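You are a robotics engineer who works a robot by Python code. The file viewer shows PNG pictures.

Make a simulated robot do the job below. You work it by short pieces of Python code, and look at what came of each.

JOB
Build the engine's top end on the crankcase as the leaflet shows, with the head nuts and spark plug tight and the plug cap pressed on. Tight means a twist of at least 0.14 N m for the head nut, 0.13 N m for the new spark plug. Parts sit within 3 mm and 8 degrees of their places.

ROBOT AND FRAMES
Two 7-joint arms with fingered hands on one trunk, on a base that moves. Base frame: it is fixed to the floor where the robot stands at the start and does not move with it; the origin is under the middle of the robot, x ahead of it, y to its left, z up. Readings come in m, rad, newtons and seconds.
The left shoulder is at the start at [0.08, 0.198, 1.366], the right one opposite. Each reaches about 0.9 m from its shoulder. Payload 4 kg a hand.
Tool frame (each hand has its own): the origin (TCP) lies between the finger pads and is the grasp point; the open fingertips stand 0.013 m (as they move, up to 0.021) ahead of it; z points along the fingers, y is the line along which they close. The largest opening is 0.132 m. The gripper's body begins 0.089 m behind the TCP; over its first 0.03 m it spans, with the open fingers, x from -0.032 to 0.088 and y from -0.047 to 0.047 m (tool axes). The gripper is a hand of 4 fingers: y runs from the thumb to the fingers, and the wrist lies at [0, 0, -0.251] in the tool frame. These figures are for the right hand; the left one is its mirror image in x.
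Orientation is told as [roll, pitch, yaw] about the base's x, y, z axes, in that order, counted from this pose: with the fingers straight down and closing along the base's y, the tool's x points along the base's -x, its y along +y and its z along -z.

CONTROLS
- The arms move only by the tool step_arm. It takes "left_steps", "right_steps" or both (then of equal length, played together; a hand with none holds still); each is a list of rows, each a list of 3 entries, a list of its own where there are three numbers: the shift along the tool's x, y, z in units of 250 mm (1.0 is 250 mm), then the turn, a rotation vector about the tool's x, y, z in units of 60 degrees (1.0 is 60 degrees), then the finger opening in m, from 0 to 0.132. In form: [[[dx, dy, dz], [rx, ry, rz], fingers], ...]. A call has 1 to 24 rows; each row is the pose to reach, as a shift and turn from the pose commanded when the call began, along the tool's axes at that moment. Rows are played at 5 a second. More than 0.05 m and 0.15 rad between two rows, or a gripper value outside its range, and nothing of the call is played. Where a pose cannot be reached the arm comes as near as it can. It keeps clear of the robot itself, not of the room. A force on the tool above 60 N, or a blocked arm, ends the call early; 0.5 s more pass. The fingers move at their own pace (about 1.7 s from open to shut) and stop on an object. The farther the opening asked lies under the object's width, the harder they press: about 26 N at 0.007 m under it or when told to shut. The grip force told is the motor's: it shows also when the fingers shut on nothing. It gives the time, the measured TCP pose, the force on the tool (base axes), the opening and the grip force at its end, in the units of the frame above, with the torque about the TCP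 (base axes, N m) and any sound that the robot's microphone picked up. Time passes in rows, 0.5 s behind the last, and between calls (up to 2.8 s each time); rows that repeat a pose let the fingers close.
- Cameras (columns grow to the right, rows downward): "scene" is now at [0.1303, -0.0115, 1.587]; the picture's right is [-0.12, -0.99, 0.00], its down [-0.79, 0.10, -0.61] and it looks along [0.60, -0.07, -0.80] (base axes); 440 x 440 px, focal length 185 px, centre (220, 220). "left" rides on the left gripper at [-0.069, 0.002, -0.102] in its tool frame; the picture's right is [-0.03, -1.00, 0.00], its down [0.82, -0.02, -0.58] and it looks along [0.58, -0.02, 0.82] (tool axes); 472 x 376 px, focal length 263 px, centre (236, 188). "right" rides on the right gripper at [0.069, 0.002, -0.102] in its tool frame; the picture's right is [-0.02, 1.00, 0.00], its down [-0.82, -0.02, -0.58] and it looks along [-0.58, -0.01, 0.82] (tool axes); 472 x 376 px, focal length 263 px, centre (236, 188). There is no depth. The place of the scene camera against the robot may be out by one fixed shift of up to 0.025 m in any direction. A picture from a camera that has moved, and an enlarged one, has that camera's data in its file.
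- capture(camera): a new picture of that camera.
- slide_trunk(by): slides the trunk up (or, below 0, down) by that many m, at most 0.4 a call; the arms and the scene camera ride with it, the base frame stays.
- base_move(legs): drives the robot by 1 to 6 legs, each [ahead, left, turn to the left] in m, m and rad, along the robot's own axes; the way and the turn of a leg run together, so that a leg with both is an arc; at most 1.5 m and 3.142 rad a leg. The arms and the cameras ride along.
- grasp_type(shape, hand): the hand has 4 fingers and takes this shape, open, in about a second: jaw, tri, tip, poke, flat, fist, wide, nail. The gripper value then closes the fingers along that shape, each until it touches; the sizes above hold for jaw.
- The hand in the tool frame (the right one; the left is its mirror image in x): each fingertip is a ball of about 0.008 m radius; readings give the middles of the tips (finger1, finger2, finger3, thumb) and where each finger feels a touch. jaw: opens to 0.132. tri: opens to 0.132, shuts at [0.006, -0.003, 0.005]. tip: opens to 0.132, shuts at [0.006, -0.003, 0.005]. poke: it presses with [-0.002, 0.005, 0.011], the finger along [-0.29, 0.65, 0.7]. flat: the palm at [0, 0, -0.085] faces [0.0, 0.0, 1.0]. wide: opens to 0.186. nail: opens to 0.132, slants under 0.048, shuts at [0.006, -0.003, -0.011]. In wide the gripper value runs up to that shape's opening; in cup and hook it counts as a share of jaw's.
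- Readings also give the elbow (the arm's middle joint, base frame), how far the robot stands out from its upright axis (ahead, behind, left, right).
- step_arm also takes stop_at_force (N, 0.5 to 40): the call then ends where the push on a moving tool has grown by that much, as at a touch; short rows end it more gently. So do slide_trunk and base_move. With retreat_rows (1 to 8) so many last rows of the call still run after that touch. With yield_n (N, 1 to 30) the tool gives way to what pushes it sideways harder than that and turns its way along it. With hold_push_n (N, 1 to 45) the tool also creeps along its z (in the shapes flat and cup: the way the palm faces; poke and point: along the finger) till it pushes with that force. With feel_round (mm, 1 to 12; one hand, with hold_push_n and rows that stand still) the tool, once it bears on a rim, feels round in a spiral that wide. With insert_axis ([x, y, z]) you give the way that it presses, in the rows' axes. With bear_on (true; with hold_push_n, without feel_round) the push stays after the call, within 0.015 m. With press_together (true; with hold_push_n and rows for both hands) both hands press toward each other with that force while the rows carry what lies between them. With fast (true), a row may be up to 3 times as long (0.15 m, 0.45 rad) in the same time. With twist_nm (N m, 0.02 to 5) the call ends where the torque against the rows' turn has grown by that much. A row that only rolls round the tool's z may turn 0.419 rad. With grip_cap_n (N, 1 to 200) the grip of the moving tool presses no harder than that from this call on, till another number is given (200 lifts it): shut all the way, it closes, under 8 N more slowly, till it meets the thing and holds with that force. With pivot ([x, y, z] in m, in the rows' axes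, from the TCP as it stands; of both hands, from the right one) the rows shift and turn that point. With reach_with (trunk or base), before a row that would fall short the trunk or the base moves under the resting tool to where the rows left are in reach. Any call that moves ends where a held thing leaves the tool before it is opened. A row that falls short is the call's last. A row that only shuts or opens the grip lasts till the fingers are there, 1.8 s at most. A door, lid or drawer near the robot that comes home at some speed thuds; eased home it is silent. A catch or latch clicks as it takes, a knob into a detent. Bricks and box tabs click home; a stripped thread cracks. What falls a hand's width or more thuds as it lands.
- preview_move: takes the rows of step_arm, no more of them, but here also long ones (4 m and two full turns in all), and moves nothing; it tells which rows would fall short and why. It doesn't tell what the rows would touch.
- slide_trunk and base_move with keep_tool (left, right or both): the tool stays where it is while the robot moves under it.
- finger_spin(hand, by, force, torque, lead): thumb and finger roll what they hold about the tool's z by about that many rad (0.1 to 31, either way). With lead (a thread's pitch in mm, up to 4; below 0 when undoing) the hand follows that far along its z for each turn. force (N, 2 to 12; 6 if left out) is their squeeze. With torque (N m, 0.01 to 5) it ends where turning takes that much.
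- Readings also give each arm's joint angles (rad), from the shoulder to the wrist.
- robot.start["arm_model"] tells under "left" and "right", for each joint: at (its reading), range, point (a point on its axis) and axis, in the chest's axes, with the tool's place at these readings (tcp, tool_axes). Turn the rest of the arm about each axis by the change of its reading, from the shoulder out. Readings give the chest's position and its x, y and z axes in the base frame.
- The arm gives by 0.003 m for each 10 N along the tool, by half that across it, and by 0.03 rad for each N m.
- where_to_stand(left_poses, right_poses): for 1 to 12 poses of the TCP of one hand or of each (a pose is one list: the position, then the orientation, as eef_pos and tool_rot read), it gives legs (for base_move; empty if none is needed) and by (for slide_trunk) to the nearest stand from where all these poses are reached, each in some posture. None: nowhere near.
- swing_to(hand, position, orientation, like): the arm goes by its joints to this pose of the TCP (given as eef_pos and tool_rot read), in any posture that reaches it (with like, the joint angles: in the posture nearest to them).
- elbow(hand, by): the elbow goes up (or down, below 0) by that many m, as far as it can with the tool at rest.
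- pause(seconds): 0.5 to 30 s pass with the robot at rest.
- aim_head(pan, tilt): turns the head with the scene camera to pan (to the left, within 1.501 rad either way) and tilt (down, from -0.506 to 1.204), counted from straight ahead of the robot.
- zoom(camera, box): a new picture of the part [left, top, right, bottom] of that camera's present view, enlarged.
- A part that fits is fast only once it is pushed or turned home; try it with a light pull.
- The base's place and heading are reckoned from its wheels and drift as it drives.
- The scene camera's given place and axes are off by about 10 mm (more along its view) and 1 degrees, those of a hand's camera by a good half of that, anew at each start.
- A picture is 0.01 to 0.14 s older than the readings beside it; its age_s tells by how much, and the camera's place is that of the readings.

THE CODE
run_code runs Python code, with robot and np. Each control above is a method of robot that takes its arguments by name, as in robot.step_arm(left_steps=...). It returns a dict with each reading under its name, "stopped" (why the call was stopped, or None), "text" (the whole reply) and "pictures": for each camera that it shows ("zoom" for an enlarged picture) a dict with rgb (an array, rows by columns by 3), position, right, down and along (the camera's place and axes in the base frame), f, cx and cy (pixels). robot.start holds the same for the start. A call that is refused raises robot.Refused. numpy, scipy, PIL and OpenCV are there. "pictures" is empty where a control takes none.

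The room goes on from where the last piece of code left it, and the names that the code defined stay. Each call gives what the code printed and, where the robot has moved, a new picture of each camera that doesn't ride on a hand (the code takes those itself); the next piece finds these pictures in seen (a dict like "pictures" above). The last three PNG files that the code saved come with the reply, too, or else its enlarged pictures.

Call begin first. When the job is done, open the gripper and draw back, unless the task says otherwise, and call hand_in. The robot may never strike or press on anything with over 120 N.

Request:
begin()

```text
The code runs in /workdir/runs/start0.
time: 0.0
left_eef_pos: [0.4537, 0.3133, 0.9875]
left_tool_rot: [0.002, 0.001, 0.0]
left_force: [-0.6, -0.7, -0.8]
left_wrist_torque: [0.0, 0.0, -0.01]
left_gripper_width: 0.132
left_grip_force: 0.1
left_shape: jaw
left_fingertips: [[-0.0182, 0.0744, 0.0059], [0.0173, 0.0736, 0.0054], [0.0178, -0.0737, 0.0046], [-0.0182, -0.0739, 0.0057]]
left_joint angles: [0.298, -0.414, 1.431, 0.953, 1.049, -2.583, 2.32]
left_elbow: [0.17, 0.2241, 1.1496]
right_eef_pos: [0.3807, -0.0802, 0.986]
right_tool_rot: [0.002, 0.0, -0.001]
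right_force: [-0.2, -0.5, 0.1]
right_wrist_torque: [-0.01, -0.02, 0.01]
right_gripper_width: 0.1322
right_grip_force: 0.0
right_shape: jaw
right_fingertips: [[0.0177, 0.0742, 0.0047], [-0.0182, 0.0738, 0.0047], [-0.0188, -0.0739, 0.0054], [0.0183, -0.0739, 0.0051]]
right_joint angles: [-0.372, -0.78, 1.562, 1.194, 1.059, -2.597, -0.14]
right_elbow: [0.1037, -0.1887, 1.1513]
trunk travel left (down, up): [-0.775, 0.065]
robot x, y, heading: [-0.0006, -0.0009, -0.004]
stands out: [0.548, 0.275, 0.396, 0.312]
chest position: [0.003, 0.0008, 1.3656]
chest axes: [[1.0, 0.0, -0.0014], [0.0, 1.0, -0.0004], [0.0014, 0.0004, 1.0]]
head pan, tilt: [-0.124, 0.92]
at 0 s; pictures: scene
```

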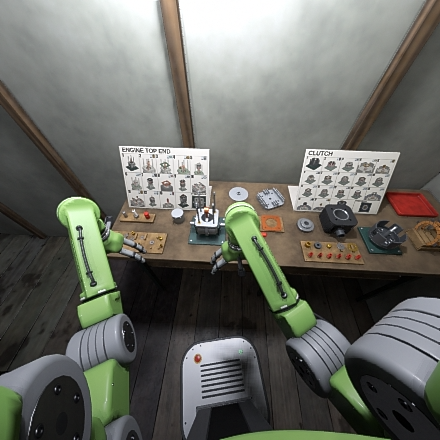

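```python
from PIL import Image
import numpy as np
def save(p,name,scale=1):
    im=Image.fromarray(np.asarray(p['rgb']).astype(np.uint8))
    if scale!=1: im=im.resize((int(im.width*scale),int(im.height*scale)),Image.LANCZOS)
    im.save(name)
r=robot.zoom(camera='scene',box=[115,135,215,215]); print(r['text']); save(r['pictures']['zoom'],'a.png',2)
print({k:v for k,v in r['pictures']['zoom'].items() if k!='rgb'}, r['pictures']['zoom']['rgb'].shape)
r=robot.zoom(camera='scene',box=[110,175,230,275]); save(r['pictures']['zoom'],'b.png',2)
r=robot.zoom(camera='scene',box=[205,160,325,270]); save(r['pictures']['zoom'],'c.png',2)
print(robot.start.keys()); print(robot.start['arm_model'])
```

```text
4.40 times; it has an f, cx and cy of its own
{'position': array([ 0.1303, -0.0115,  1.587 ]), 'right': array([-1.229e-01, -9.924e-01,  6.000e-04]), 'down': array([-0.79  ,  0.0975, -0.6053]), 'along': array([ 0.6006, -0.0749, -0.796 ]), 'f': 815.1, 'cx': 462.0, 'cy': 418.0, 'age_s': 0.046} (440, 440, 3)
dict_keys(['stopped', 'text', 'time', 'left_eef_pos', 'left_tool_rot', 'left_force', 'left_wrist_torque', 'left_gripper_width', 'left_grip_force', 'left_shape', 'left_fingertips', 'left_joint angles', 'left_elbow', 'right_eef_pos', 'right_tool_rot', 'right_force', 'right_wrist_torque', 'right_gripper_width', 'right_grip_force', 'right_shape', 'right_fingertips', 'right_joint angles', 'right_elbow', 'trunk travel left (down, up)', 'robot x, y, heading', 'stands out', 'chest position', 'chest axes', 'head pan, tilt', 'pictures', 'arm_model'])
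{'left': {'at': [0.29897, -0.41452, 1.43047, 0.95243, 1.04912, -2.58326, 2.32024], 'range': [[-1.8675, 1.8675], [-1.15192, 2.16421], [-0.45379, 1.65806], [0.03491, 2.56563], [-2.86234, 2.86234], [-2.86234, 2.86234], [-3.00197, 3.00197]], 'point': [[0.0779, 0.1969, 0.1004], [0.0781, 0.197, 0.0003], [0.0137, 0.1771, -0.1535], [0.1683, 0.2248, -0.2111], [0.2676, 0.2554, -0.2063], [0.4503, 0.3117, -0.1257], [0.4505, 0.3118, -0.1957]], 'axis': [[-0.0014, -0.0004, 1.0], [0.2945, -0.9557, 0.0], [0.2945, -0.9557, 0.0], [0.2945, -0.9557, 0.0], [-0.8805, -0.2713, -0.3886], [-0.5922, -0.634, 0.4974], [-0.0026, -0.002, 1.0]], 'slides': [False, False, False, False, False, False, False], 'tcp': [0.451, 0.3122, -0.3771], 'tool_axes': [[-1.0, 0.0014, -0.0026], [0.0014, 1.0, 0.002], [0.0026, 0.002, -1.0]]}, 'right': {'at': [-0.37193, -0.78069, 1.56155, 1.19346, 1.05976, -2.59635, -0.1391], 'range': [[-1.8675, 1.8675], [-1.15192, 2.16421], [-0.45379, 1.65806], [0.03491, 2.56563], [-2.86234, 2.86234], [-2.86234, 2.86234], [-3.00197, 3.00197]], 'point': [[0.0779, -0.1982, 0.1002], [0.0781, -0.1981, 0.0002], [-0.0319, -0.241, -0.1193], [0.1022, -0.1887, -0.213], [0.1991, -0.1509, -0.2077], [0.3767, -0.0816, -0.1259], [0.377, -0.0816, -0.1959]], 'axis': [[0.0014, 0.0004, -1.0], [0.3634, -0.9316, 0.0001], [0.3634, -0.9316, 0.0001], [0.3634, -0.9316, 0.0001], [0.8563, 0.334, 0.394], [0.8594, -0.1194, -0.4971], [0.0036, 0.0, -1.0]], 'slides': [False, False, False, False, False, False, False], 'tcp': [0.3776, -0.0816, -0.3773], 'tool_axes': [[-1.0, -0.0007, -0.0036], [-0.0007, 1.0, 0.0], [0.0036, 0.0, -1.0]]}}
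at 0 s; pictures: a.png, b.png, c.png
```

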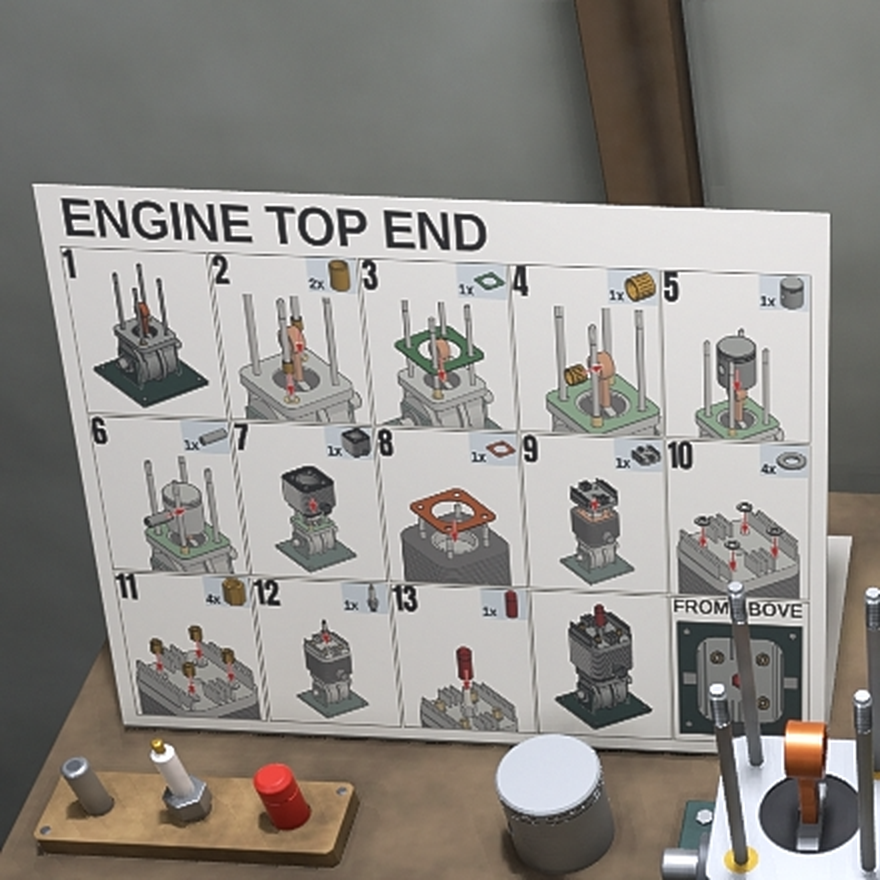

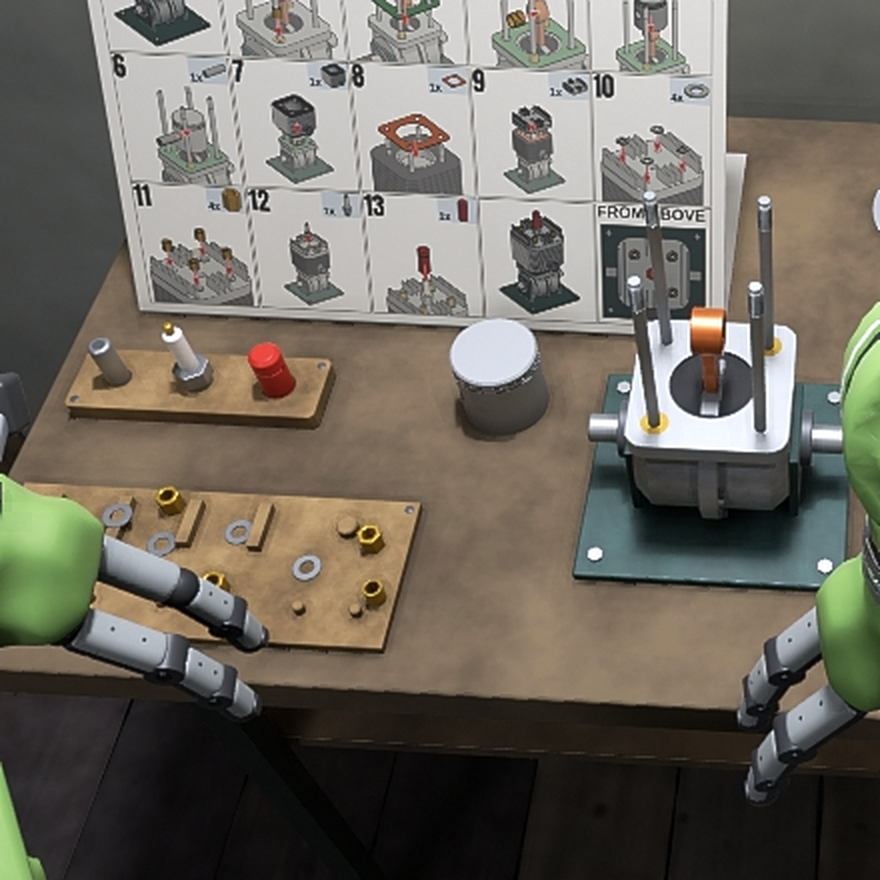

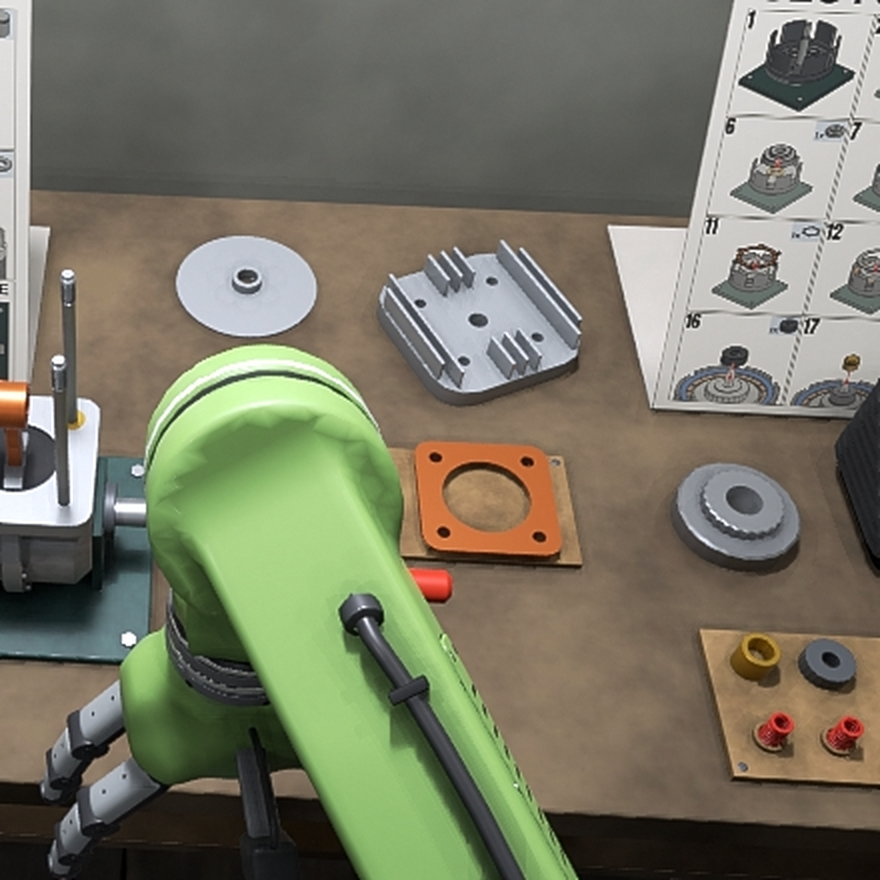

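```python
r=robot.zoom(camera='scene',box=[118,150,168,200]); save(r['pictures']['zoom'],'a.png',2)
r=robot.zoom(camera='scene',box=[160,150,215,205]); save(r['pictures']['zoom'],'b.png',2)
r=robot.zoom(camera='scene',box=[290,140,440,290]); save(r['pictures']['zoom'],'c.png',2)
```

```text
at 0 s; pictures: a.png, b.png, c.png
```

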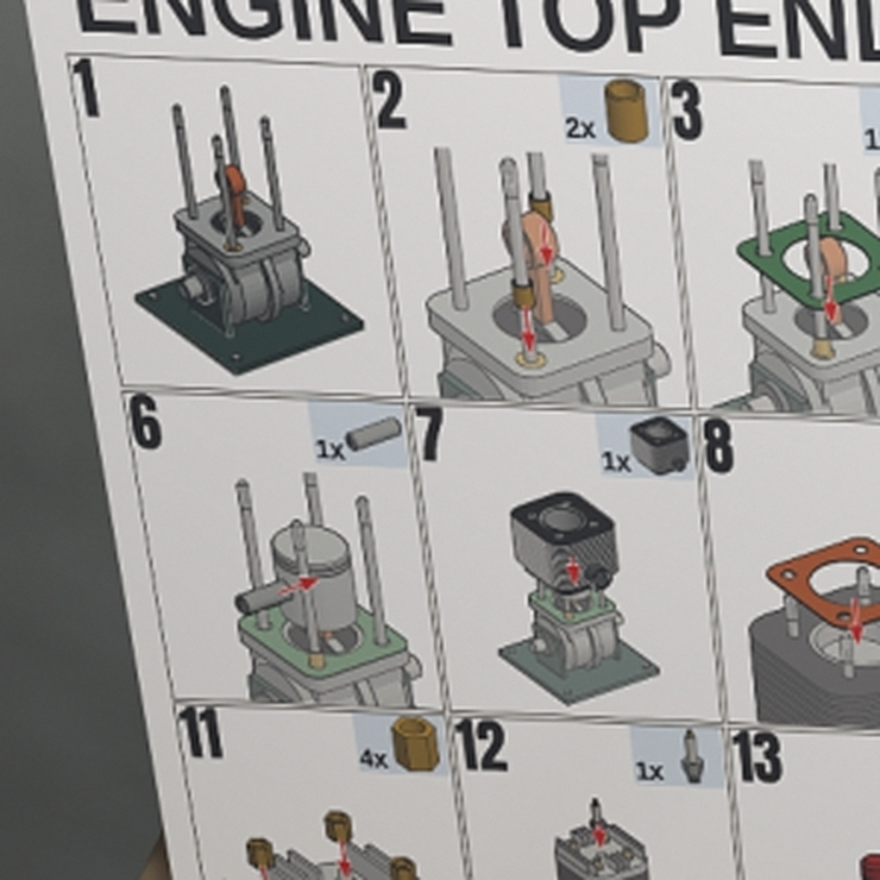

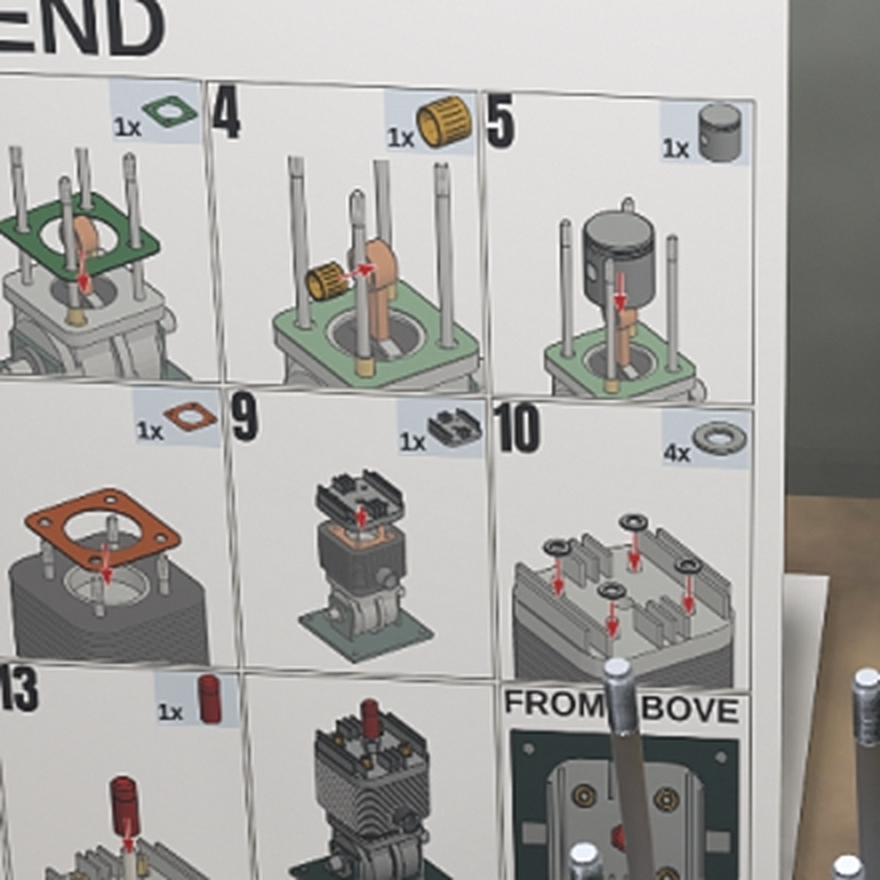

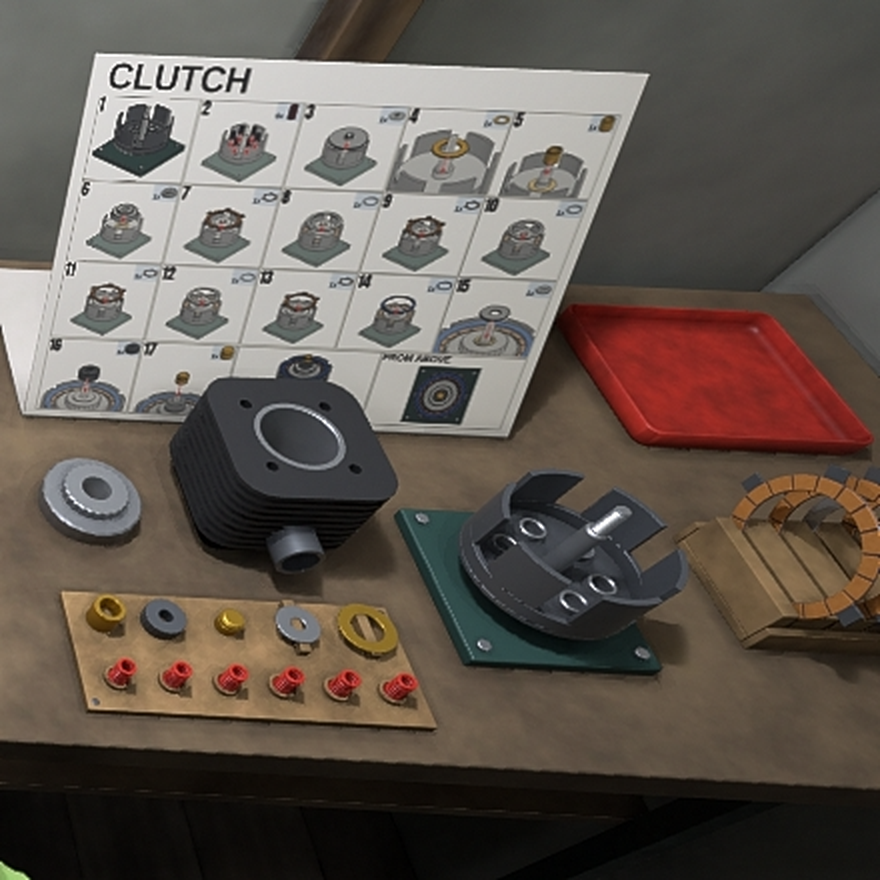

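```python
r=robot.capture(camera='left'); save(r['pictures']['left'],'a.png',2); print({k:v for k,v in r['pictures']['left'].items() if k!='rgb'})
r=robot.capture(camera='right'); save(r['pictures']['right'],'b.png',2); print({k:v for k,v in r['pictures']['right'].items() if k!='rgb'})
print(r['text'])
```

```text
{'position': array([0.5229, 0.3145, 1.0895]), 'right': array([ 0.0255, -0.9997, -0.0026]), 'down': array([-0.8154, -0.0223,  0.5786]), 'along': array([-0.5784, -0.0127, -0.8156]), 'f': 262.7, 'cx': 236.0, 'cy': 188.0, 'age_s': 0.02}
{'position': array([ 0.3118, -0.0775,  1.087 ]), 'right': array([ 2.460e-02,  9.997e-01, -6.000e-04]), 'down': array([ 0.8157, -0.0197,  0.5783]), 'along': array([ 0.5781, -0.0148, -0.8159]), 'f': 262.7, 'cx': 236.0, 'cy': 188.0, 'age_s': 0.017}
taken
at 0 s; pictures: a.png, b.png
```

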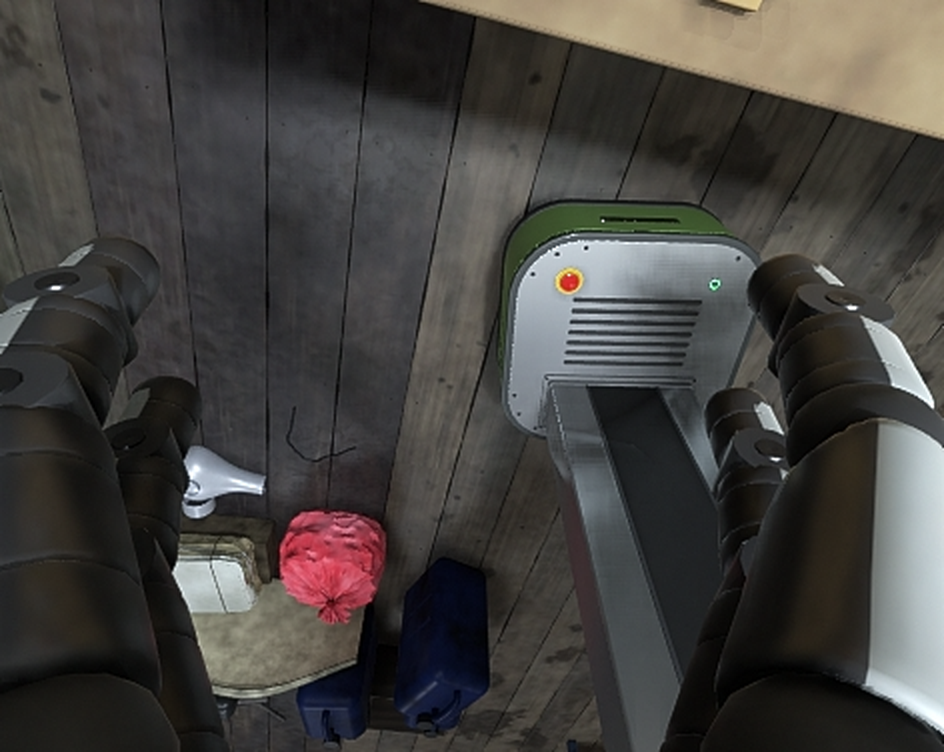

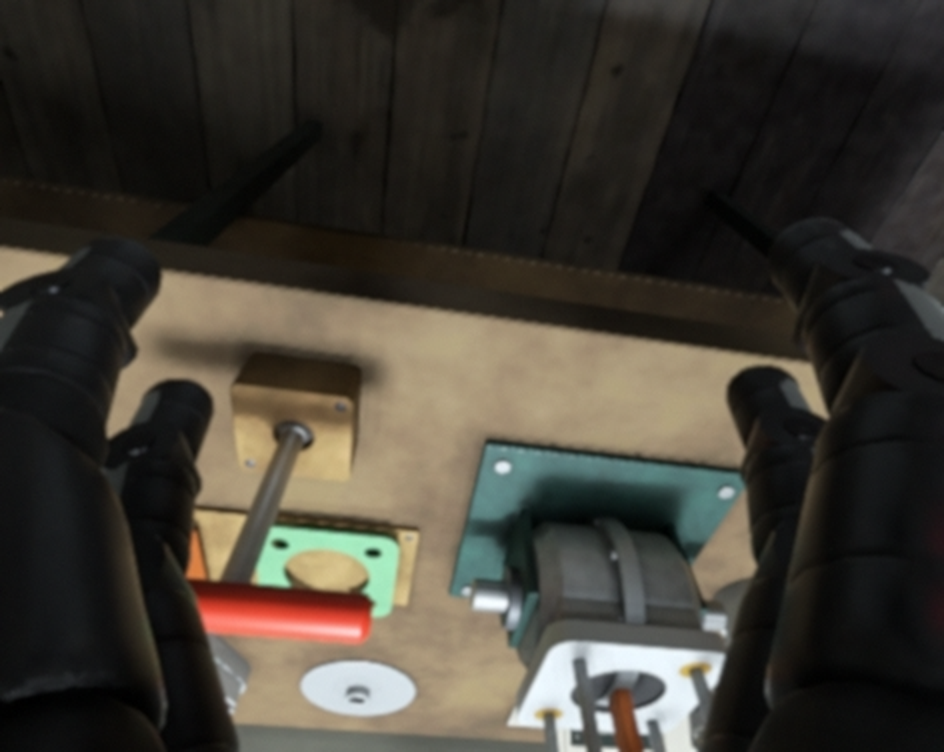

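```python
from scipy.spatial.transform import Rotation as Rot
import cv2, math
np.set_printoptions(precision=4,suppress=True,linewidth=160)
R0=np.diag([-1.,1,-1])
def rpy2R(rpy): return Rot.from_euler('xyz',rpy).as_matrix()@R0
def R2rpy(R): return Rot.from_matrix(R@R0.T).as_euler('xyz')
S={'last':robot.start}
def upd(r):
    if 'left_eef_pos' in r: S['last']=r
    return r
def pose(h):
    r=S['last']; return np.array(r[h+'_eef_pos']), rpy2R(r[h+'_tool_rot'])
def ray(p,u,v):
    d=np.array(p['along'])+np.array(p['right'])*(u-p['cx'])/p['f']+np.array(p['down'])*(v-p['cy'])/p['f']
    return np.array(p['position']), d/np.linalg.norm(d)
def onz(p,u,v,z):
    o,d=ray(p,u,v); return o+d*(z-o[2])/d[2]
def proj(p,X):
    X=np.atleast_2d(X)-np.array(p['position'])
    z=X@np.array(p['along'])
    return np.stack([p['cx']+p['f']*(X@np.array(p['right']))/z, p['cy']+p['f']*(X@np.array(p['down']))/z],1)
def tri(rays):
    A=np.zeros((3,3));b=np.zeros(3)
    for o,d in rays:
        M=np.eye(3)-np.outer(d,d);A+=M;b+=M@o
    X=np.linalg.solve(A,b)
    return X,[float(np.linalg.norm(np.cross(X-o,d))) for o,d in rays]
P_r=r['pictures']['right']
P_s=robot.start['pictures']['scene']
zb=robot.zoom(camera='scene',box=[110,175,230,275])['pictures']['zoom']
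print(tri([ray(zb,825/2,566/2),ray(P_r,502/2,467/2)]))
print(tri([ray(zb,595/2,554/2),ray(P_r,726/2,493/2)]))
print(tri([ray(zb,655/2,424/2),ray(P_r,695/2,670/2)]))
print(tri([ray(zb,772/2,346/2),ray(P_r,547/2,713/2)]))
print(robot.start['text'])
print([a for a in dir(robot) if not a.startswith('_')])
```

```text
(array([ 0.5567, -0.0705,  0.8475]), [0.006676409881043734, 0.006676409881043695])
(array([0.5674, 0.0684, 0.8668]), [0.007559699970167526, 0.007559699970167502])
(array([0.5968, 0.0237, 0.9565]), [0.00737265750598892, 0.007372657505988825])
(array([ 0.653 , -0.0489,  0.9517]), [0.007144092431899471, 0.0071440924318994315])
time: 0.0
left_eef_pos: [0.4537, 0.3133, 0.9875]
left_tool_rot: [0.002, 0.001, 0.0]
left_force: [-0.6, -0.7, -0.8]
left_wrist_torque: [0.0, 0.0, -0.01]
left_gripper_width: 0.132
left_grip_force: 0.1
left_shape: jaw
left_fingertips: [[-0.0182, 0.0744, 0.0059], [0.0173, 0.0736, 0.0054], [0.0178, -0.0737, 0.0046], [-0.0182, -0.0739, 0.0057]]
left_joint angles: [0.298, -0.414, 1.431, 0.953, 1.049, -2.583, 2.32]
left_elbow: [0.17, 0.2241, 1.1496]
right_eef_pos: [0.3807, -0.0802, 0.986]
right_tool_rot: [0.002, 0.0, -0.001]
right_force: [-0.2, -0.5, 0.1]
right_wrist_torque: [-0.01, -0.02, 0.01]
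right_gripper_width: 0.1322
right_grip_force: 0.0
right_shape: jaw
right_fingertips: [[0.0177, 0.0742, 0.0047], [-0.0182, 0.0738, 0.0047], [-0.0188, -0.0739, 0.0054], [0.0183, -0.0739, 0.0051]]
right_joint angles: [-0.372, -0.78, 1.562, 1.194, 1.059, -2.597, -0.14]
right_elbow: [0.1037, -0.1887, 1.1513]
trunk travel left (down, up): [-0.775, 0.065]
robot x, y, heading: [-0.0006, -0.0009, -0.004]
stands out: [0.548, 0.275, 0.396, 0.312]
chest position: [0.003, 0.0008, 1.3656]
chest axes: [[1.0, 0.0, -0.0014], [0.0, 1.0, -0.0004], [0.0014, 0.0004, 1.0]]
head pan, tilt: [-0.124, 0.92]
['Refused', 'start']
at 0 s; pictures: 010_zoom.png
```

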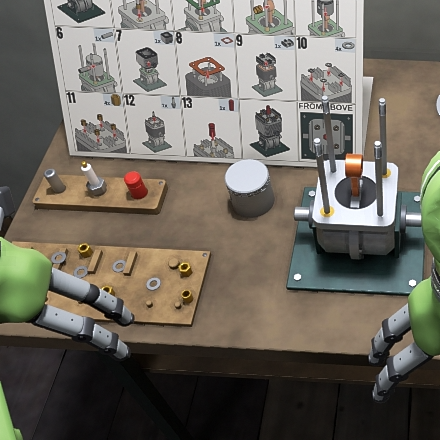

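```python
G={'left':0.132,'right':0.132}
def brief(r,h=None):
    for hh in ([h] if h else ['left','right']):
        print(hh,'pos',np.round(r[hh+'_eef_pos'],4),'rpy',np.round(r[hh+'_tool_rot'],3),'F',r[hh+'_force'],'T',r[hh+'_wrist_torque'],'w',r[hh+'_gripper_width'],'gf',r[hh+'_grip_force'],'q',r[hh+'_joint angles'])
    if r.get('stopped'): print('STOPPED:',r['stopped'])
    known=('time','left_','right_','trunk travel','robot x','stands out','chest','head pan')
    for l in r['text'].split('\n'):
        if not l.startswith(known) or 'touch' in l: print('  |',l)
def mkrows(h,p1,R1,g=None,step=0.03,astep=0.12,nmin=1,hold=0,p0=None,Rs=None):
    if p0 is None: p0,Rs=pose(h)
    if g is None: g=G[h]
    d=Rs.T@(np.array(p1)-p0); w=Rot.from_matrix(Rs.T@R1).as_rotvec()
    n=max(nmin,int(np.ceil(np.linalg.norm(d)/step)),int(np.ceil(np.linalg.norm(w)/astep)))
    rows=[[list(map(float,d*k/n/0.25)),list(map(float,w*k/n/(np.pi/3))),float(g)] for k in range(1,n+1)]
    rows+=[rows[-1]]*hold
    return rows
def step(h,rows,**kw):
    r=upd(robot.step_arm(**{h+'_steps':rows},**kw)); G[h]=rows[-1][2]; return r
def move(h,p1=None,R1=None,g=None,step_=0.03,astep=0.12,hold=0,v=True,**kw):
    p0,Rs=pose(h)
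    if p1 is None: p1=p0
    if R1 is None: R1=Rs
    while True:
        rows=mkrows(h,p1,R1,g,step_,astep,hold=hold)
        if len(rows)<=24:
            r=step(h,rows,**kw); break
        r=step(h,rows[:24],**kw)
        if r['stopped']: break
    if v: brief(r,h)
    return r
def preview(h,p1,R1):
    rows=mkrows(h,p1,R1,None,0.05,0.15)
    if len(rows)>24: rows=[rows[int(i)] for i in np.linspace(0,len(rows)-1,24)]
    r=robot.preview_move(**{h+'_steps':rows}); print(r['text']); return r
preview('left',[0.35,0.45,1.15],rpy2R([0,0,0]))
preview('right',[0.30,-0.40,1.15],rpy2R([0,0,0]))
```

```text
left hand would fall short: row 2, 3, 4, 5 (row 2: joint 3, 6 at its end (1 is at the shoulder); short by 0.011 m and 0.0 rad; no clear posture reaches the last pose from here; it does with the base -0.2 m ahead and 0.0 to the left; it does with the tool turned by [0.524, 0.0, 0.0] rad about the base axes; with reach_with the robot looks for a place from which the rows are in reach)
left fingertips at the last pose, as now bent (base frame): [[0.367, 0.523, 1.145], [0.331, 0.523, 1.145], [0.331, 0.375, 1.145], [0.367, 0.375, 1.145]]
right hand would fall short: row 3, 4, 5, 6, 7, 8 (row 3: joint 3, 6 at its end (1 is at the shoulder); short by 0.048 m and 0.0 rad; no clear posture reaches the last pose from here; it does with the base -0.141 m ahead and 0.141 to the left; with reach_with the robot looks for a place from which the rows are in reach)
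right fingertips at the last pose, as now bent (base frame): [[0.281, -0.327, 1.147], [0.317, -0.327, 1.147], [0.317, -0.475, 1.147], [0.281, -0.475, 1.147]]
at 0 s; pictures: scene
```

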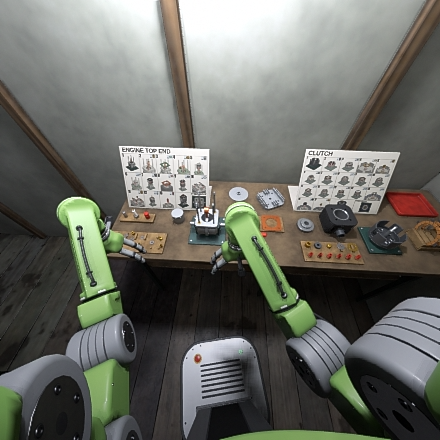

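```python
from scipy.optimize import least_squares
AM=robot.start['arm_model']
def rotm(a,t):
    a=np.array(a)/np.linalg.norm(a);K=np.array([[0,-a[2],a[1]],[a[2],0,-a[0]],[-a[1],a[0],0]])
    return np.eye(3)+np.sin(t)*K+(1-np.cos(t))*K@K
def fk(h,q,pts=False):
    m=AM[h];R=np.eye(3);t=np.zeros(3);P=[];A=[]
    for i in range(7):
        p=np.array(m['point'][i]);Ri=rotm(m['axis'][i],q[i]-m['at'][i])
        P.append(R@p+t);A.append(R@np.array(m['axis'][i]))
        t=R@(p-Ri@p)+t;R=R@Ri
    pos=R@np.array(m['tcp'])+t;Rt=R@np.array(m['tool_axes']).T
    if pts: return pos,Rt,np.array(P),np.array(A)
    return pos,Rt
def chest():
    r=S['last'];return np.array(r['chest position']),np.array(r['chest axes']).T
def ik_c(h,p,R,q0,iters=60):
    lo,hi=np.array(AM[h]['range']).T
    q=np.clip(np.array(q0,float),lo,hi)
    for it in range(iters):
        pos,Rt,P,A=fk(h,q,True)
        e=np.r_[p-pos,0.3*Rot.from_matrix(R@Rt.T).as_rotvec()]
        if np.linalg.norm(e)<2e-4: break
        J=np.vstack([np.cross(A,pos-P).T,0.3*A.T])
        act=np.ones(7,bool)
        for k in range(3):
            Ja=J*act
            dq=Ja.T@np.linalg.solve(Ja@Ja.T+1e-4*np.eye(6),e)
            bad=((q<=lo+1e-6)&(dq<0))|((q>=hi-1e-6)&(dq>0))
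            if not bad.any(): break
            act&=~bad
        s=np.max(np.abs(dq));dq*=min(1,0.4/max(s,1e-9))
        q=np.clip(q+dq,lo,hi)
    return q,np.linalg.norm(e)
def ik(h,p,R,q0=None,ch=None):
    c,Rc=chest() if ch is None else ch
    if q0 is None:q0=S['last'][h+'_joint angles']
    return ik_c(h,Rc.T@(np.array(p)-c),Rc.T@R,q0)
print(fk('left',S['last']['left_joint angles']))
for z in [-0.55,-0.5,-0.45,-0.4,-0.35,-0.3,-0.25,-0.2,-0.15]:
    s=''
    for x in np.arange(0.3,0.86,0.05):
        q,e=ik_c('left',np.array([x,0.2,z]),rpy2R([0,0,0]),AM['left']['at'])
        s+=' %5s'%('ok' if e<1e-3 else '%.3f'%e)
    print(z,s)
print(np.arange(0.3,0.86,0.05))
for i in range(7): print(np.array(AM['left']['axis'][i]), np.array(AM['left']['point'][i]))
```

```text
(array([ 0.4515,  0.3119, -0.3765]), array([[-1.    ,  0.0024,  0.0043],
       [ 0.0024,  1.    ,  0.0024],
       [-0.0043,  0.0024, -1.    ]]))
-0.55     ok    ok    ok    ok    ok    ok    ok    ok 0.050 0.092 0.132 0.175
-0.5     ok    ok    ok    ok    ok    ok    ok    ok 0.031 0.071 0.113 0.156
-0.45     ok    ok    ok    ok    ok    ok    ok    ok 0.006 0.053 0.097 0.141
-0.4     ok    ok    ok    ok    ok    ok    ok    ok    ok 0.039 0.084 0.129
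-0.35  0.003    ok    ok    ok    ok    ok    ok    ok    ok 0.032 0.076 0.121
-0.3  0.041 0.028 0.028 0.016    ok    ok    ok    ok    ok 0.030 0.077 0.122
-0.25  0.074 0.063 0.071 0.063 0.026    ok    ok    ok    ok 0.032 0.078 0.125
-0.2  0.108 0.097 0.099 0.095 0.053 0.006    ok    ok    ok 0.033 0.082 0.129
-0.15  0.142 0.132 0.134 0.127 0.079 0.028 0.010    ok    ok 0.037 0.087 0.135
[0.3  0.35 0.4  0.45 0.5  0.55 0.6  0.65 0.7  0.75 0.8  0.85]
[-0.0014 -0.0004  1.    ] [0.0779 0.1969 0.1004]
[ 0.2945 -0.9557  0.    ] [0.0781 0.197  0.0003]
[ 0.2945 -0.9557  0.    ] [ 0.0137  0.1771 -0.1535]
[ 0.2945 -0.9557  0.    ] [ 0.1683  0.2248 -0.2111]
[-0.8805 -0.2713 -0.3886] [ 0.2676  0.2554 -0.2063]
[-0.5922 -0.634   0.4974] [ 0.4503  0.3117 -0.1257]
[-0.0026 -0.002   1.    ] [ 0.4505  0.3118 -0.1957]
at 0 s; pictures: none, as the robot has not moved
```

```python
r=upd(robot.slide_trunk(by=0.06)); brief(r); print(r['chest position'], r['trunk travel left (down, up)'])
r=move('right',[0.20,-0.55,1.07],rpy2R([0,0,-1.2]))
r=move('left',[0.25,0.55,1.07],rpy2R([0,0,0.7]))
print(r['chest position'])
```

```text
left pos [0.4548 0.3131 1.0462] rpy [0.001 0.003 0.   ] F [0.5, 0.7, -0.3] T [0.03, 0.01, 0.01] w 0.132 gf 0.1 q [0.3, -0.419, 1.45, 0.935, 1.049, -2.583, 2.32]
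right pos [ 0.3811 -0.08    1.047 ] rpy [ 0.     0.    -0.001] F [1.1, -0.3, -0.2] T [0.0, -0.01, 0.01] w 0.1322 gf 0.1 q [-0.372, -0.789, 1.585, 1.178, 1.059, -2.595, -0.14]
[0.0017, -0.0004, 1.422] [-0.835, 0.005]
right pos [ 0.3251 -0.2225  1.0563] rpy [-0.001  0.003 -0.354] F [-0.4, 0.3, 0.3] T [0.03, 0.0, 0.0] w 0.1322 gf 0.1 q [0.105, -1.129, 1.587, 1.559, 1.161, -2.712, -0.161]
  | right hand out of reach, approached as far as the arm can: row 6 (row 6: the arm would meet the robot's body; short by 0.026 m and 0.07 rad)
  | right joints allow a turn about the tool's z of: [0.524, -2.967]
left pos [0.2501 0.5498 1.0731] rpy [-0.002 -0.004  0.695] F [-0.5, 0.4, 0.4] T [0.01, 0.01, 0.03] w 0.132 gf 0.1 q [1.126, -0.419, 1.597, 0.848, 1.187, -2.737, 2.325]
  | left joints allow a turn about the tool's z of: [5.411, -0.698]
[0.0018, 0.0016, 1.4073]
at 7 s; pictures: scene
```

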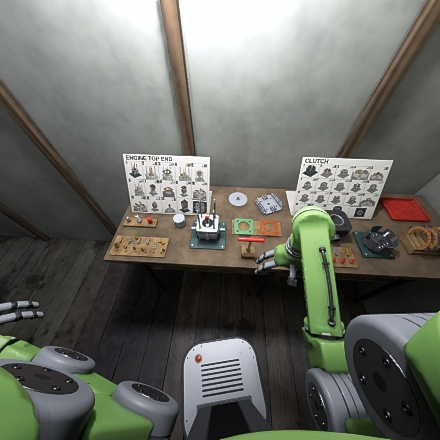

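```python
def zoom(cam,box,name=None,scale=2):
    p=robot.zoom(camera=cam,box=[float(b) for b in box])['pictures']['zoom']
    if name: save(p,name,scale)
    return p
Z1=zoom('scene',[105,200,178,273],'a.png')
Z2=zoom('scene',[165,190,238,263],'b.png')
Z3=zoom('scene',[220,185,293,258],'c.png')
```

```text
at 7 s; pictures: a.png, b.png, c.png
```

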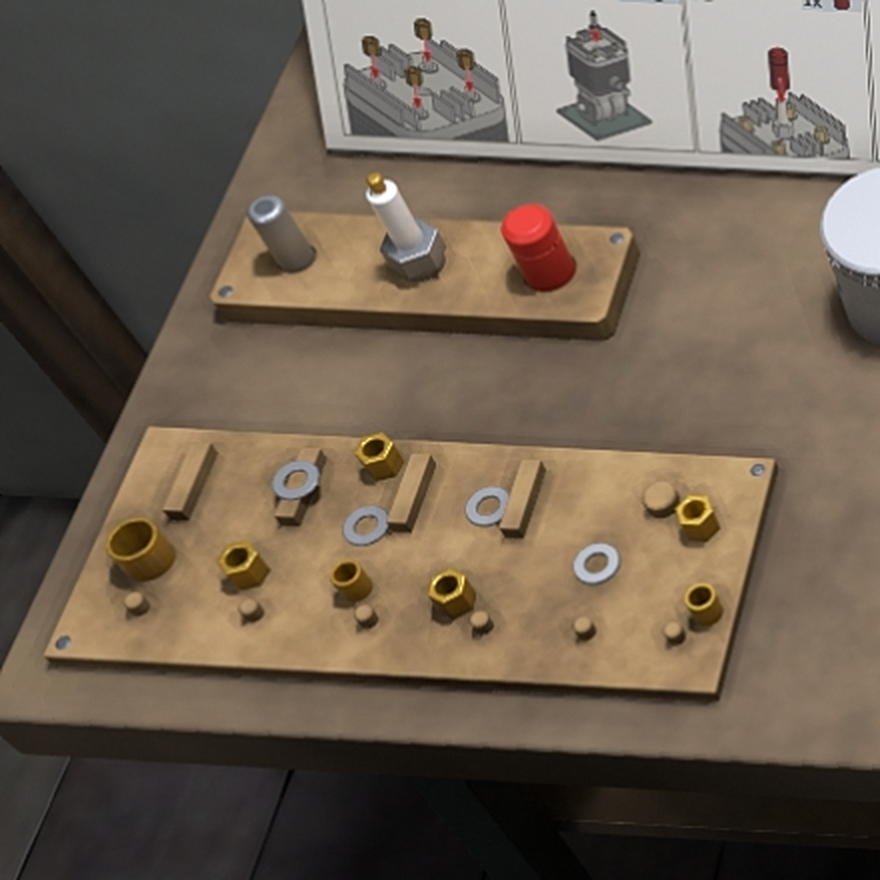

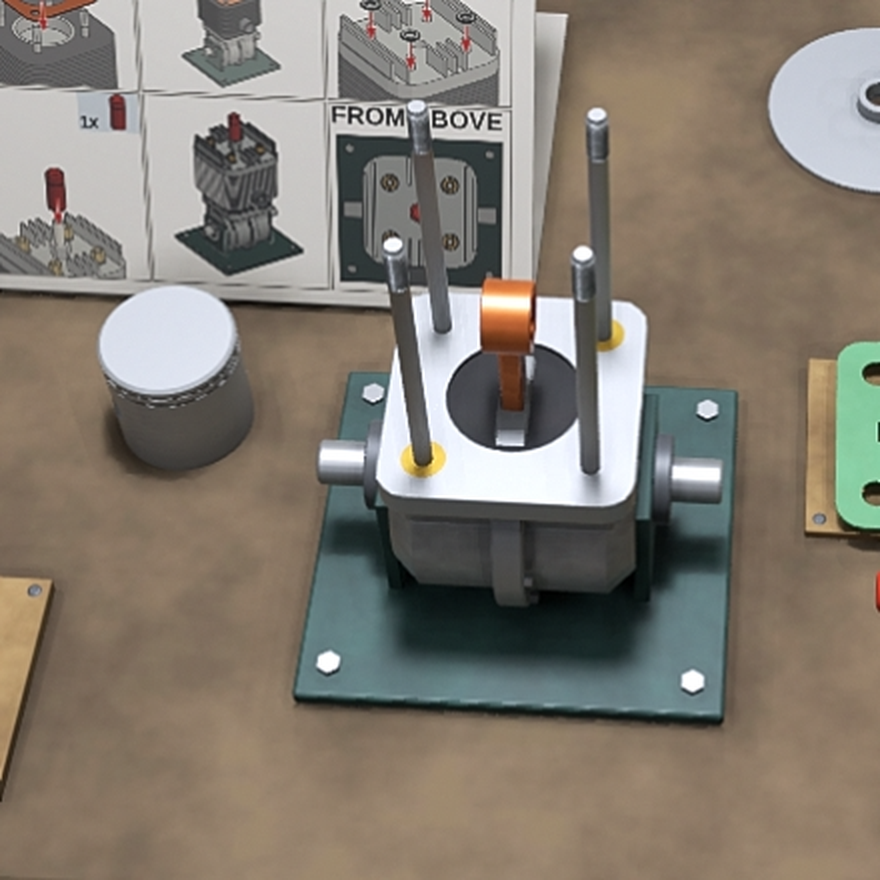

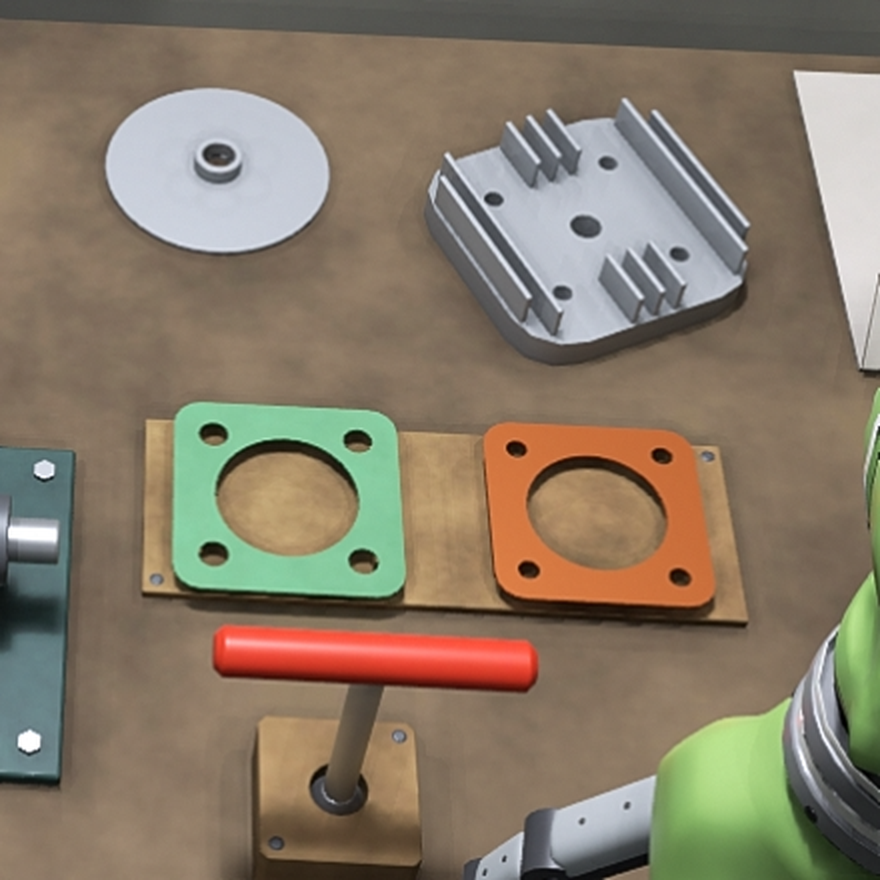

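```python
def D(yaw): return rpy2R([0,0,yaw])
r=move('left',[0.42,0.48,1.07],D(-1.0))
r=move('left',[0.50,0.36,1.06],D(-3.0))
def cap(cam,name=None,scale=2):
    p=robot.capture(camera=cam)['pictures'][cam]
    if name: save(p,name,scale)
    return p
p=cap('left','a.png'); print(r['chest position'])
```

```text
left pos [0.4202 0.4781 1.0678] rpy [-0.003 -0.006 -0.994] F [0.2, 0.4, -0.5] T [-0.01, 0.0, 0.03] w 0.132 gf 0.0 q [0.693, -0.134, 1.36, 0.764, 1.103, -2.642, 0.984]
  | left joints allow a turn about the tool's z of: [4.189, -2.094]
left pos [0.4991 0.3628 1.0571] rpy [-0.007 -0.005 -3.001] F [0.0, -0.2, -0.2] T [0.01, -0.01, 0.01] w 0.132 gf 0.1 q [0.372, -0.086, 1.216, 0.829, 1.035, -2.573, -0.761]
  | left joints allow a turn about the tool's z of: [2.443, -3.84]
[0.0036, 0.0004, 1.433]
at 15 s; pictures: scene, a.png
```

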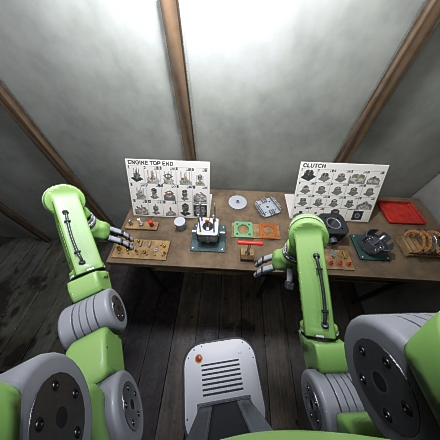

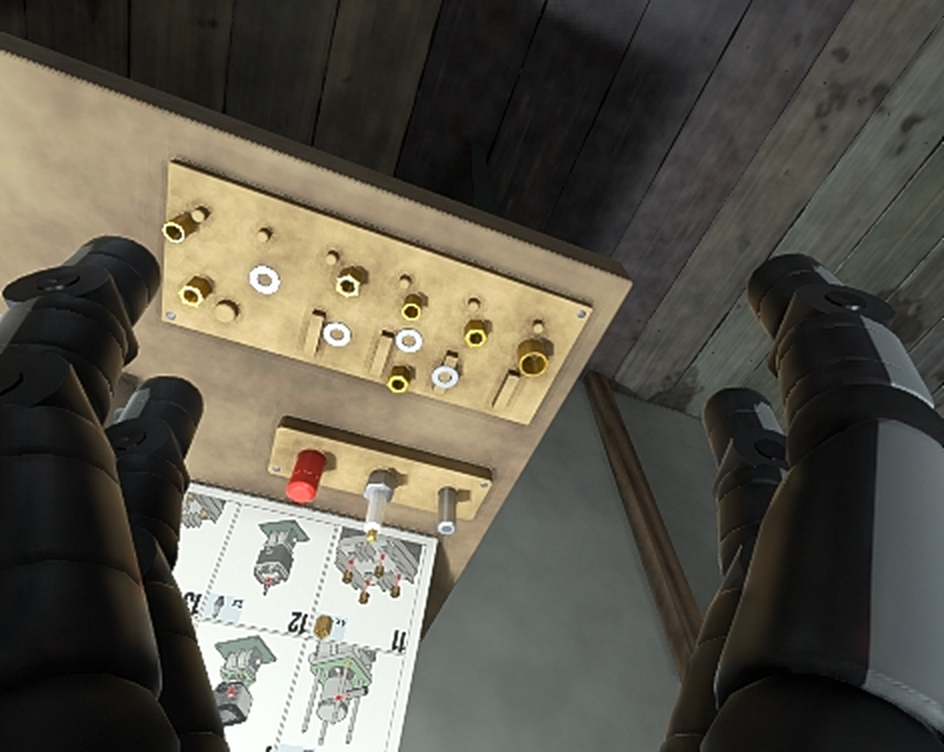

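```python
P1=p
W_s=[(597,564),(487,506),(366,525),(296,481)]
W_l=[(264,279),(337,334),(409,340),(445,377)]
for a,b in zip(W_s,W_l): print(tri([ray(Z1,a[0]/2,a[1]/2),ray(P1,b[0]/2,b[1]/2)]))
print('screws',tri([ray(Z1,63/2,642/2),ray(P1,581/2,314/2)]),tri([ray(Z1,757/2,470/2),ray(P1,171/2,316/2)]))
print('leaflet bl',tri([ray(Z1,327/2,150/2),ray(P1,437/2,540/2)]))
print('pin',tri([ray(Z1,266/2,209/2),ray(P1,447/2,527/2)]))
print('plug',tri([ray(Z1,375/2,180/2),ray(P1,372/2,537/2)]))
print('cap',tri([ray(Z1,527/2,222/2),ray(P1,302/2,492/2)]))
ps=seen['scene']
print([onz(ps,u,v,z) for u,v in [(125,158),(211,162)] for z in (1.05,1.1,1.15)])
print(onz(ps,134,217,0.85),onz(ps,209,219,0.85))
z=zoom('left',[100,100,178,178],'a.png'); print({k:v for k,v in z.items() if k!='rgb'},z['rgb'].shape)
```

```text
(array([0.5956, 0.2447, 0.8491]), [0.0012236618936140623, 0.0012236618936140977])
(array([0.6295, 0.2915, 0.8475]), [0.0007020046363793473, 0.0007020046363794617])
(array([0.6294, 0.3406, 0.8426]), [0.0008479704044848361, 0.000847970404484689])
(array([0.6518, 0.3698, 0.848 ]), [0.0002705610649499807, 0.0002705610649496981])
screws (array([0.5985, 0.4594, 0.8266]), [0.0020329854944597767, 0.0020329854944595494]) (array([0.6311, 0.1834, 0.8511]), [0.0006031026015143066, 0.0006031026015144011])
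leaflet bl (array([0.8292, 0.3863, 0.8511]), [0.0027256056067526888, 0.0027256056067525634])
pin (array([0.7666, 0.3879, 0.8868]), [0.002150059732822414, 0.00215005973282257])
plug (array([0.7544, 0.332 , 0.9127]), [0.0019932231159507756, 0.0019932231159507795])
cap (array([0.744 , 0.2763, 0.888 ]), [0.0010747433827427112, 0.001074743382742762])
[array([1.075 , 0.3972, 1.05  ]), array([0.9969, 0.3634, 1.1   ]), array([0.9187, 0.3296, 1.15  ]), array([ 0.9813, -0.0683,  1.05  ]), array([ 0.9109, -0.0636,  1.1   ]), array([ 0.8406, -0.0589,  1.15  ])]
[0.8162 0.3816 0.85  ] [ 0.7516 -0.0281  0.85  ]
{'position': array([0.4321, 0.3495, 1.1606]), 'right': array([-0.1683,  0.9857,  0.0085]), 'down': array([0.8075, 0.1329, 0.5747]), 'along': array([ 0.5653,  0.1035, -0.8183]), 'f': 1266.3, 'cx': 703.6, 'cy': 424.2, 'age_s': 0.021} (376, 472, 3)
at 15 s; pictures: a.png
```

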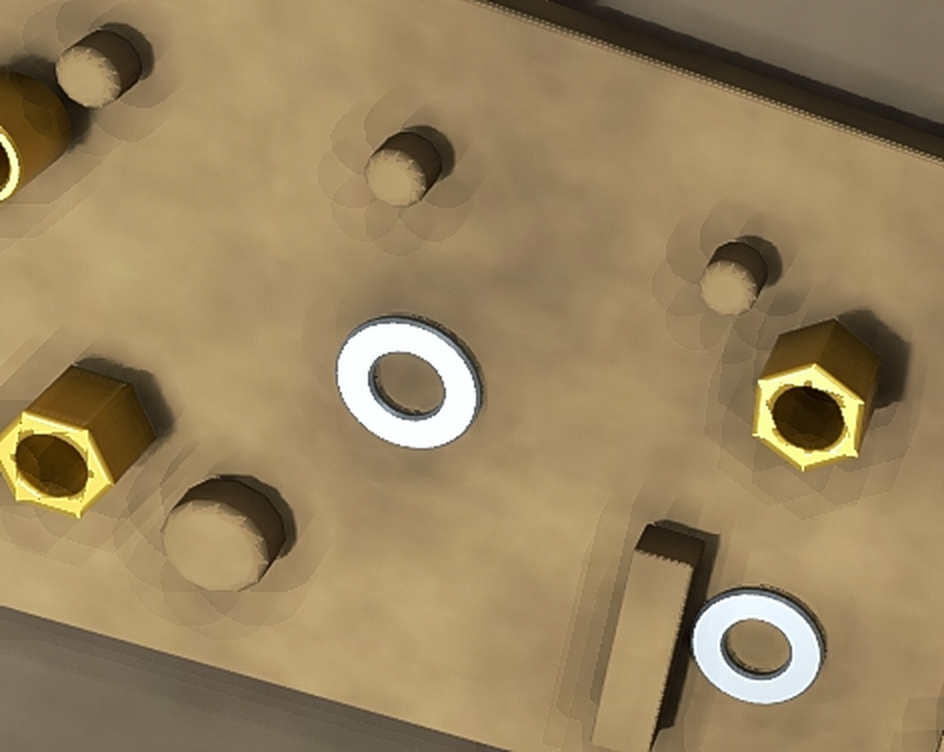

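```python
def zoom_at(cam,X,pfull,mag=6,name=None,scale=2):
    u,v=proj(pfull,X)[0]
    H,W=pfull['rgb'].shape[:2]
    w,h=W/mag,H/mag
    l=min(max(u-w/2,0),W-w);t=min(max(v-h/2,0),H-h)
    return zoom(cam,[l,t,l+w,t+h],name,scale)
def fitcirc(xy):
    A=np.c_[2*xy,np.ones(len(xy))];b=(xy**2).sum(1)
    s=np.linalg.lstsq(A,b,rcond=None)[0];r_=np.sqrt(s[2]+s[0]**2+s[1]**2)
    return s[:2],r_,np.std(np.linalg.norm(xy-s[:2],axis=1))
def onz_many(p,uv,z):
    uv=np.array(uv,float)
    d=np.array(p['along'])[None]+np.outer((uv[:,0]-p['cx'])/p['f'],p['right'])+np.outer((uv[:,1]-p['cy'])/p['f'],p['down'])
    o=np.array(p['position']);return o+d*((z-o[2])/d[:,2])[:,None]
def det_washer(z,X):
    im=np.asarray(z['rgb']).astype(float)
    b=im[...,2]; m=((b>150)&(b>im[...,0]-12)).astype(np.uint8)
    cs,_=cv2.findContours(m,cv2.RETR_EXTERNAL,cv2.CHAIN_APPROX_NONE)
    best=None
    for c in cs:
        if len(c)<60: continue
        uv=c[:,0,:]+0.5
        Q=onz_many(z,uv,X[2]);cc,rr,sd=fitcirc(Q[:,:2])
        if 0.007<rr<0.012 and sd<0.0003:
            dd=np.linalg.norm(cc-X[:2])
            if dd<0.015 and (best is None or dd<best[0]): best=(dd,cc,rr,sd)
    if best is None: return None
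    uv=proj(z,np.r_[best[1],X[2]])[0]
    return ((uv[0]-z['cx'])/z['f'],(uv[1]-z['cy'])/z['f']),best
WX=np.array([[0.5956,0.2447,0.847],[0.6295,0.2915,0.847],[0.6294,0.3406,0.845],[0.6518,0.3698,0.85]])
OBS=[]
def camdict(p): return {k:np.array(p[k]) for k in ('position','right','down','along')}
def observe(h='left'):
    p=cap(h);o={'h':h,'cam':camdict(p),'pose':pose(h),'pts':{},'full':p}
    for i,X in enumerate(WX):
        u,v=proj(p,X)[0]
        if not(10<u<462 and 10<v<366): continue
        z=zoom_at(h,X,p,4)
        d=det_washer(z,X)
        if d: o['pts'][i]=d[0]; print('  ',i,np.round(d[1][1],4),round(d[1][2],4),round(d[1][3],5))
    OBS.append(o);return o
observe()
for pos,yaw in [([0.58,0.30,0.97],-3.3),([0.60,0.33,0.97],-4.3),([0.62,0.29,0.97],-2.3),([0.62,0.27,0.97],-1.6)]:
    if yaw==-2.3: move('left',pos,D(-3.3),v=False)
    r=move('left',pos,D(yaw)); o=observe()
save(o['full'],'a.png',2)
```

```text
0 [0.596  0.2446] 0.0089 0.00018
   1 [0.6296 0.2915] 0.0089 0.00012
   2 [0.6279 0.3408] 0.0089 0.0001
   3 [0.6511 0.3698] 0.009 0.00019
left pos [0.5798 0.2975 0.9715] rpy [0.002 0.006 2.981] F [0.7, 0.6, 0.1] T [-0.01, -0.01, 0.0] w 0.132 gf 0.2 q [0.201, 0.241, 0.728, 0.789, 0.768, -2.176, -1.169]
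  | left joints allow a turn about the tool's z of: [1.92, -4.363]
   0 [0.5913 0.2478] 0.009 6e-05
   1 [0.6253 0.2952] 0.009 8e-05
   2 [0.6233 0.3455] 0.009 7e-05
   3 [0.6466 0.3756] 0.0091 8e-05
left pos [0.5995 0.3312 0.9712] rpy [0.004 0.    1.986] F [-0.3, 0.5, 1.0] T [0.02, -0.01, 0.01] w 0.132 gf 0.1 q [0.253, 0.438, 0.506, 0.785, 0.744, -2.145, -2.236]
  | left joints allow a turn about the tool's z of: [0.698, -5.411]
   0 [0.5811 0.2431] 0.009 8e-05
   1 [0.6146 0.291 ] 0.0091 0.00019
left pos [0.6222 0.2895 0.9697] rpy [-0.001  0.003 -2.297] F [0.0, 0.2, 0.0] T [-0.03, 0.02, -0.01] w 0.132 gf 0.0 q [0.169, 0.443, 0.693, 0.496, 0.656, -1.993, -0.237]
  | left joints allow a turn about the tool's z of: [2.793, -3.316]
   0 [0.59  0.254] 0.009 5e-05
left pos [0.6179 0.2706 0.9701] rpy [-0.002  0.004 -1.606] F [-0.7, 0.0, -0.2] T [0.0, -0.01, -0.03] w 0.132 gf 0.0 q [0.136, 0.4, 0.792, 0.424, 0.646, -1.976, 0.48]
  | left joints allow a turn about the tool's z of: [3.491, -2.618]
at 25 s; pictures: scene, a.png
```

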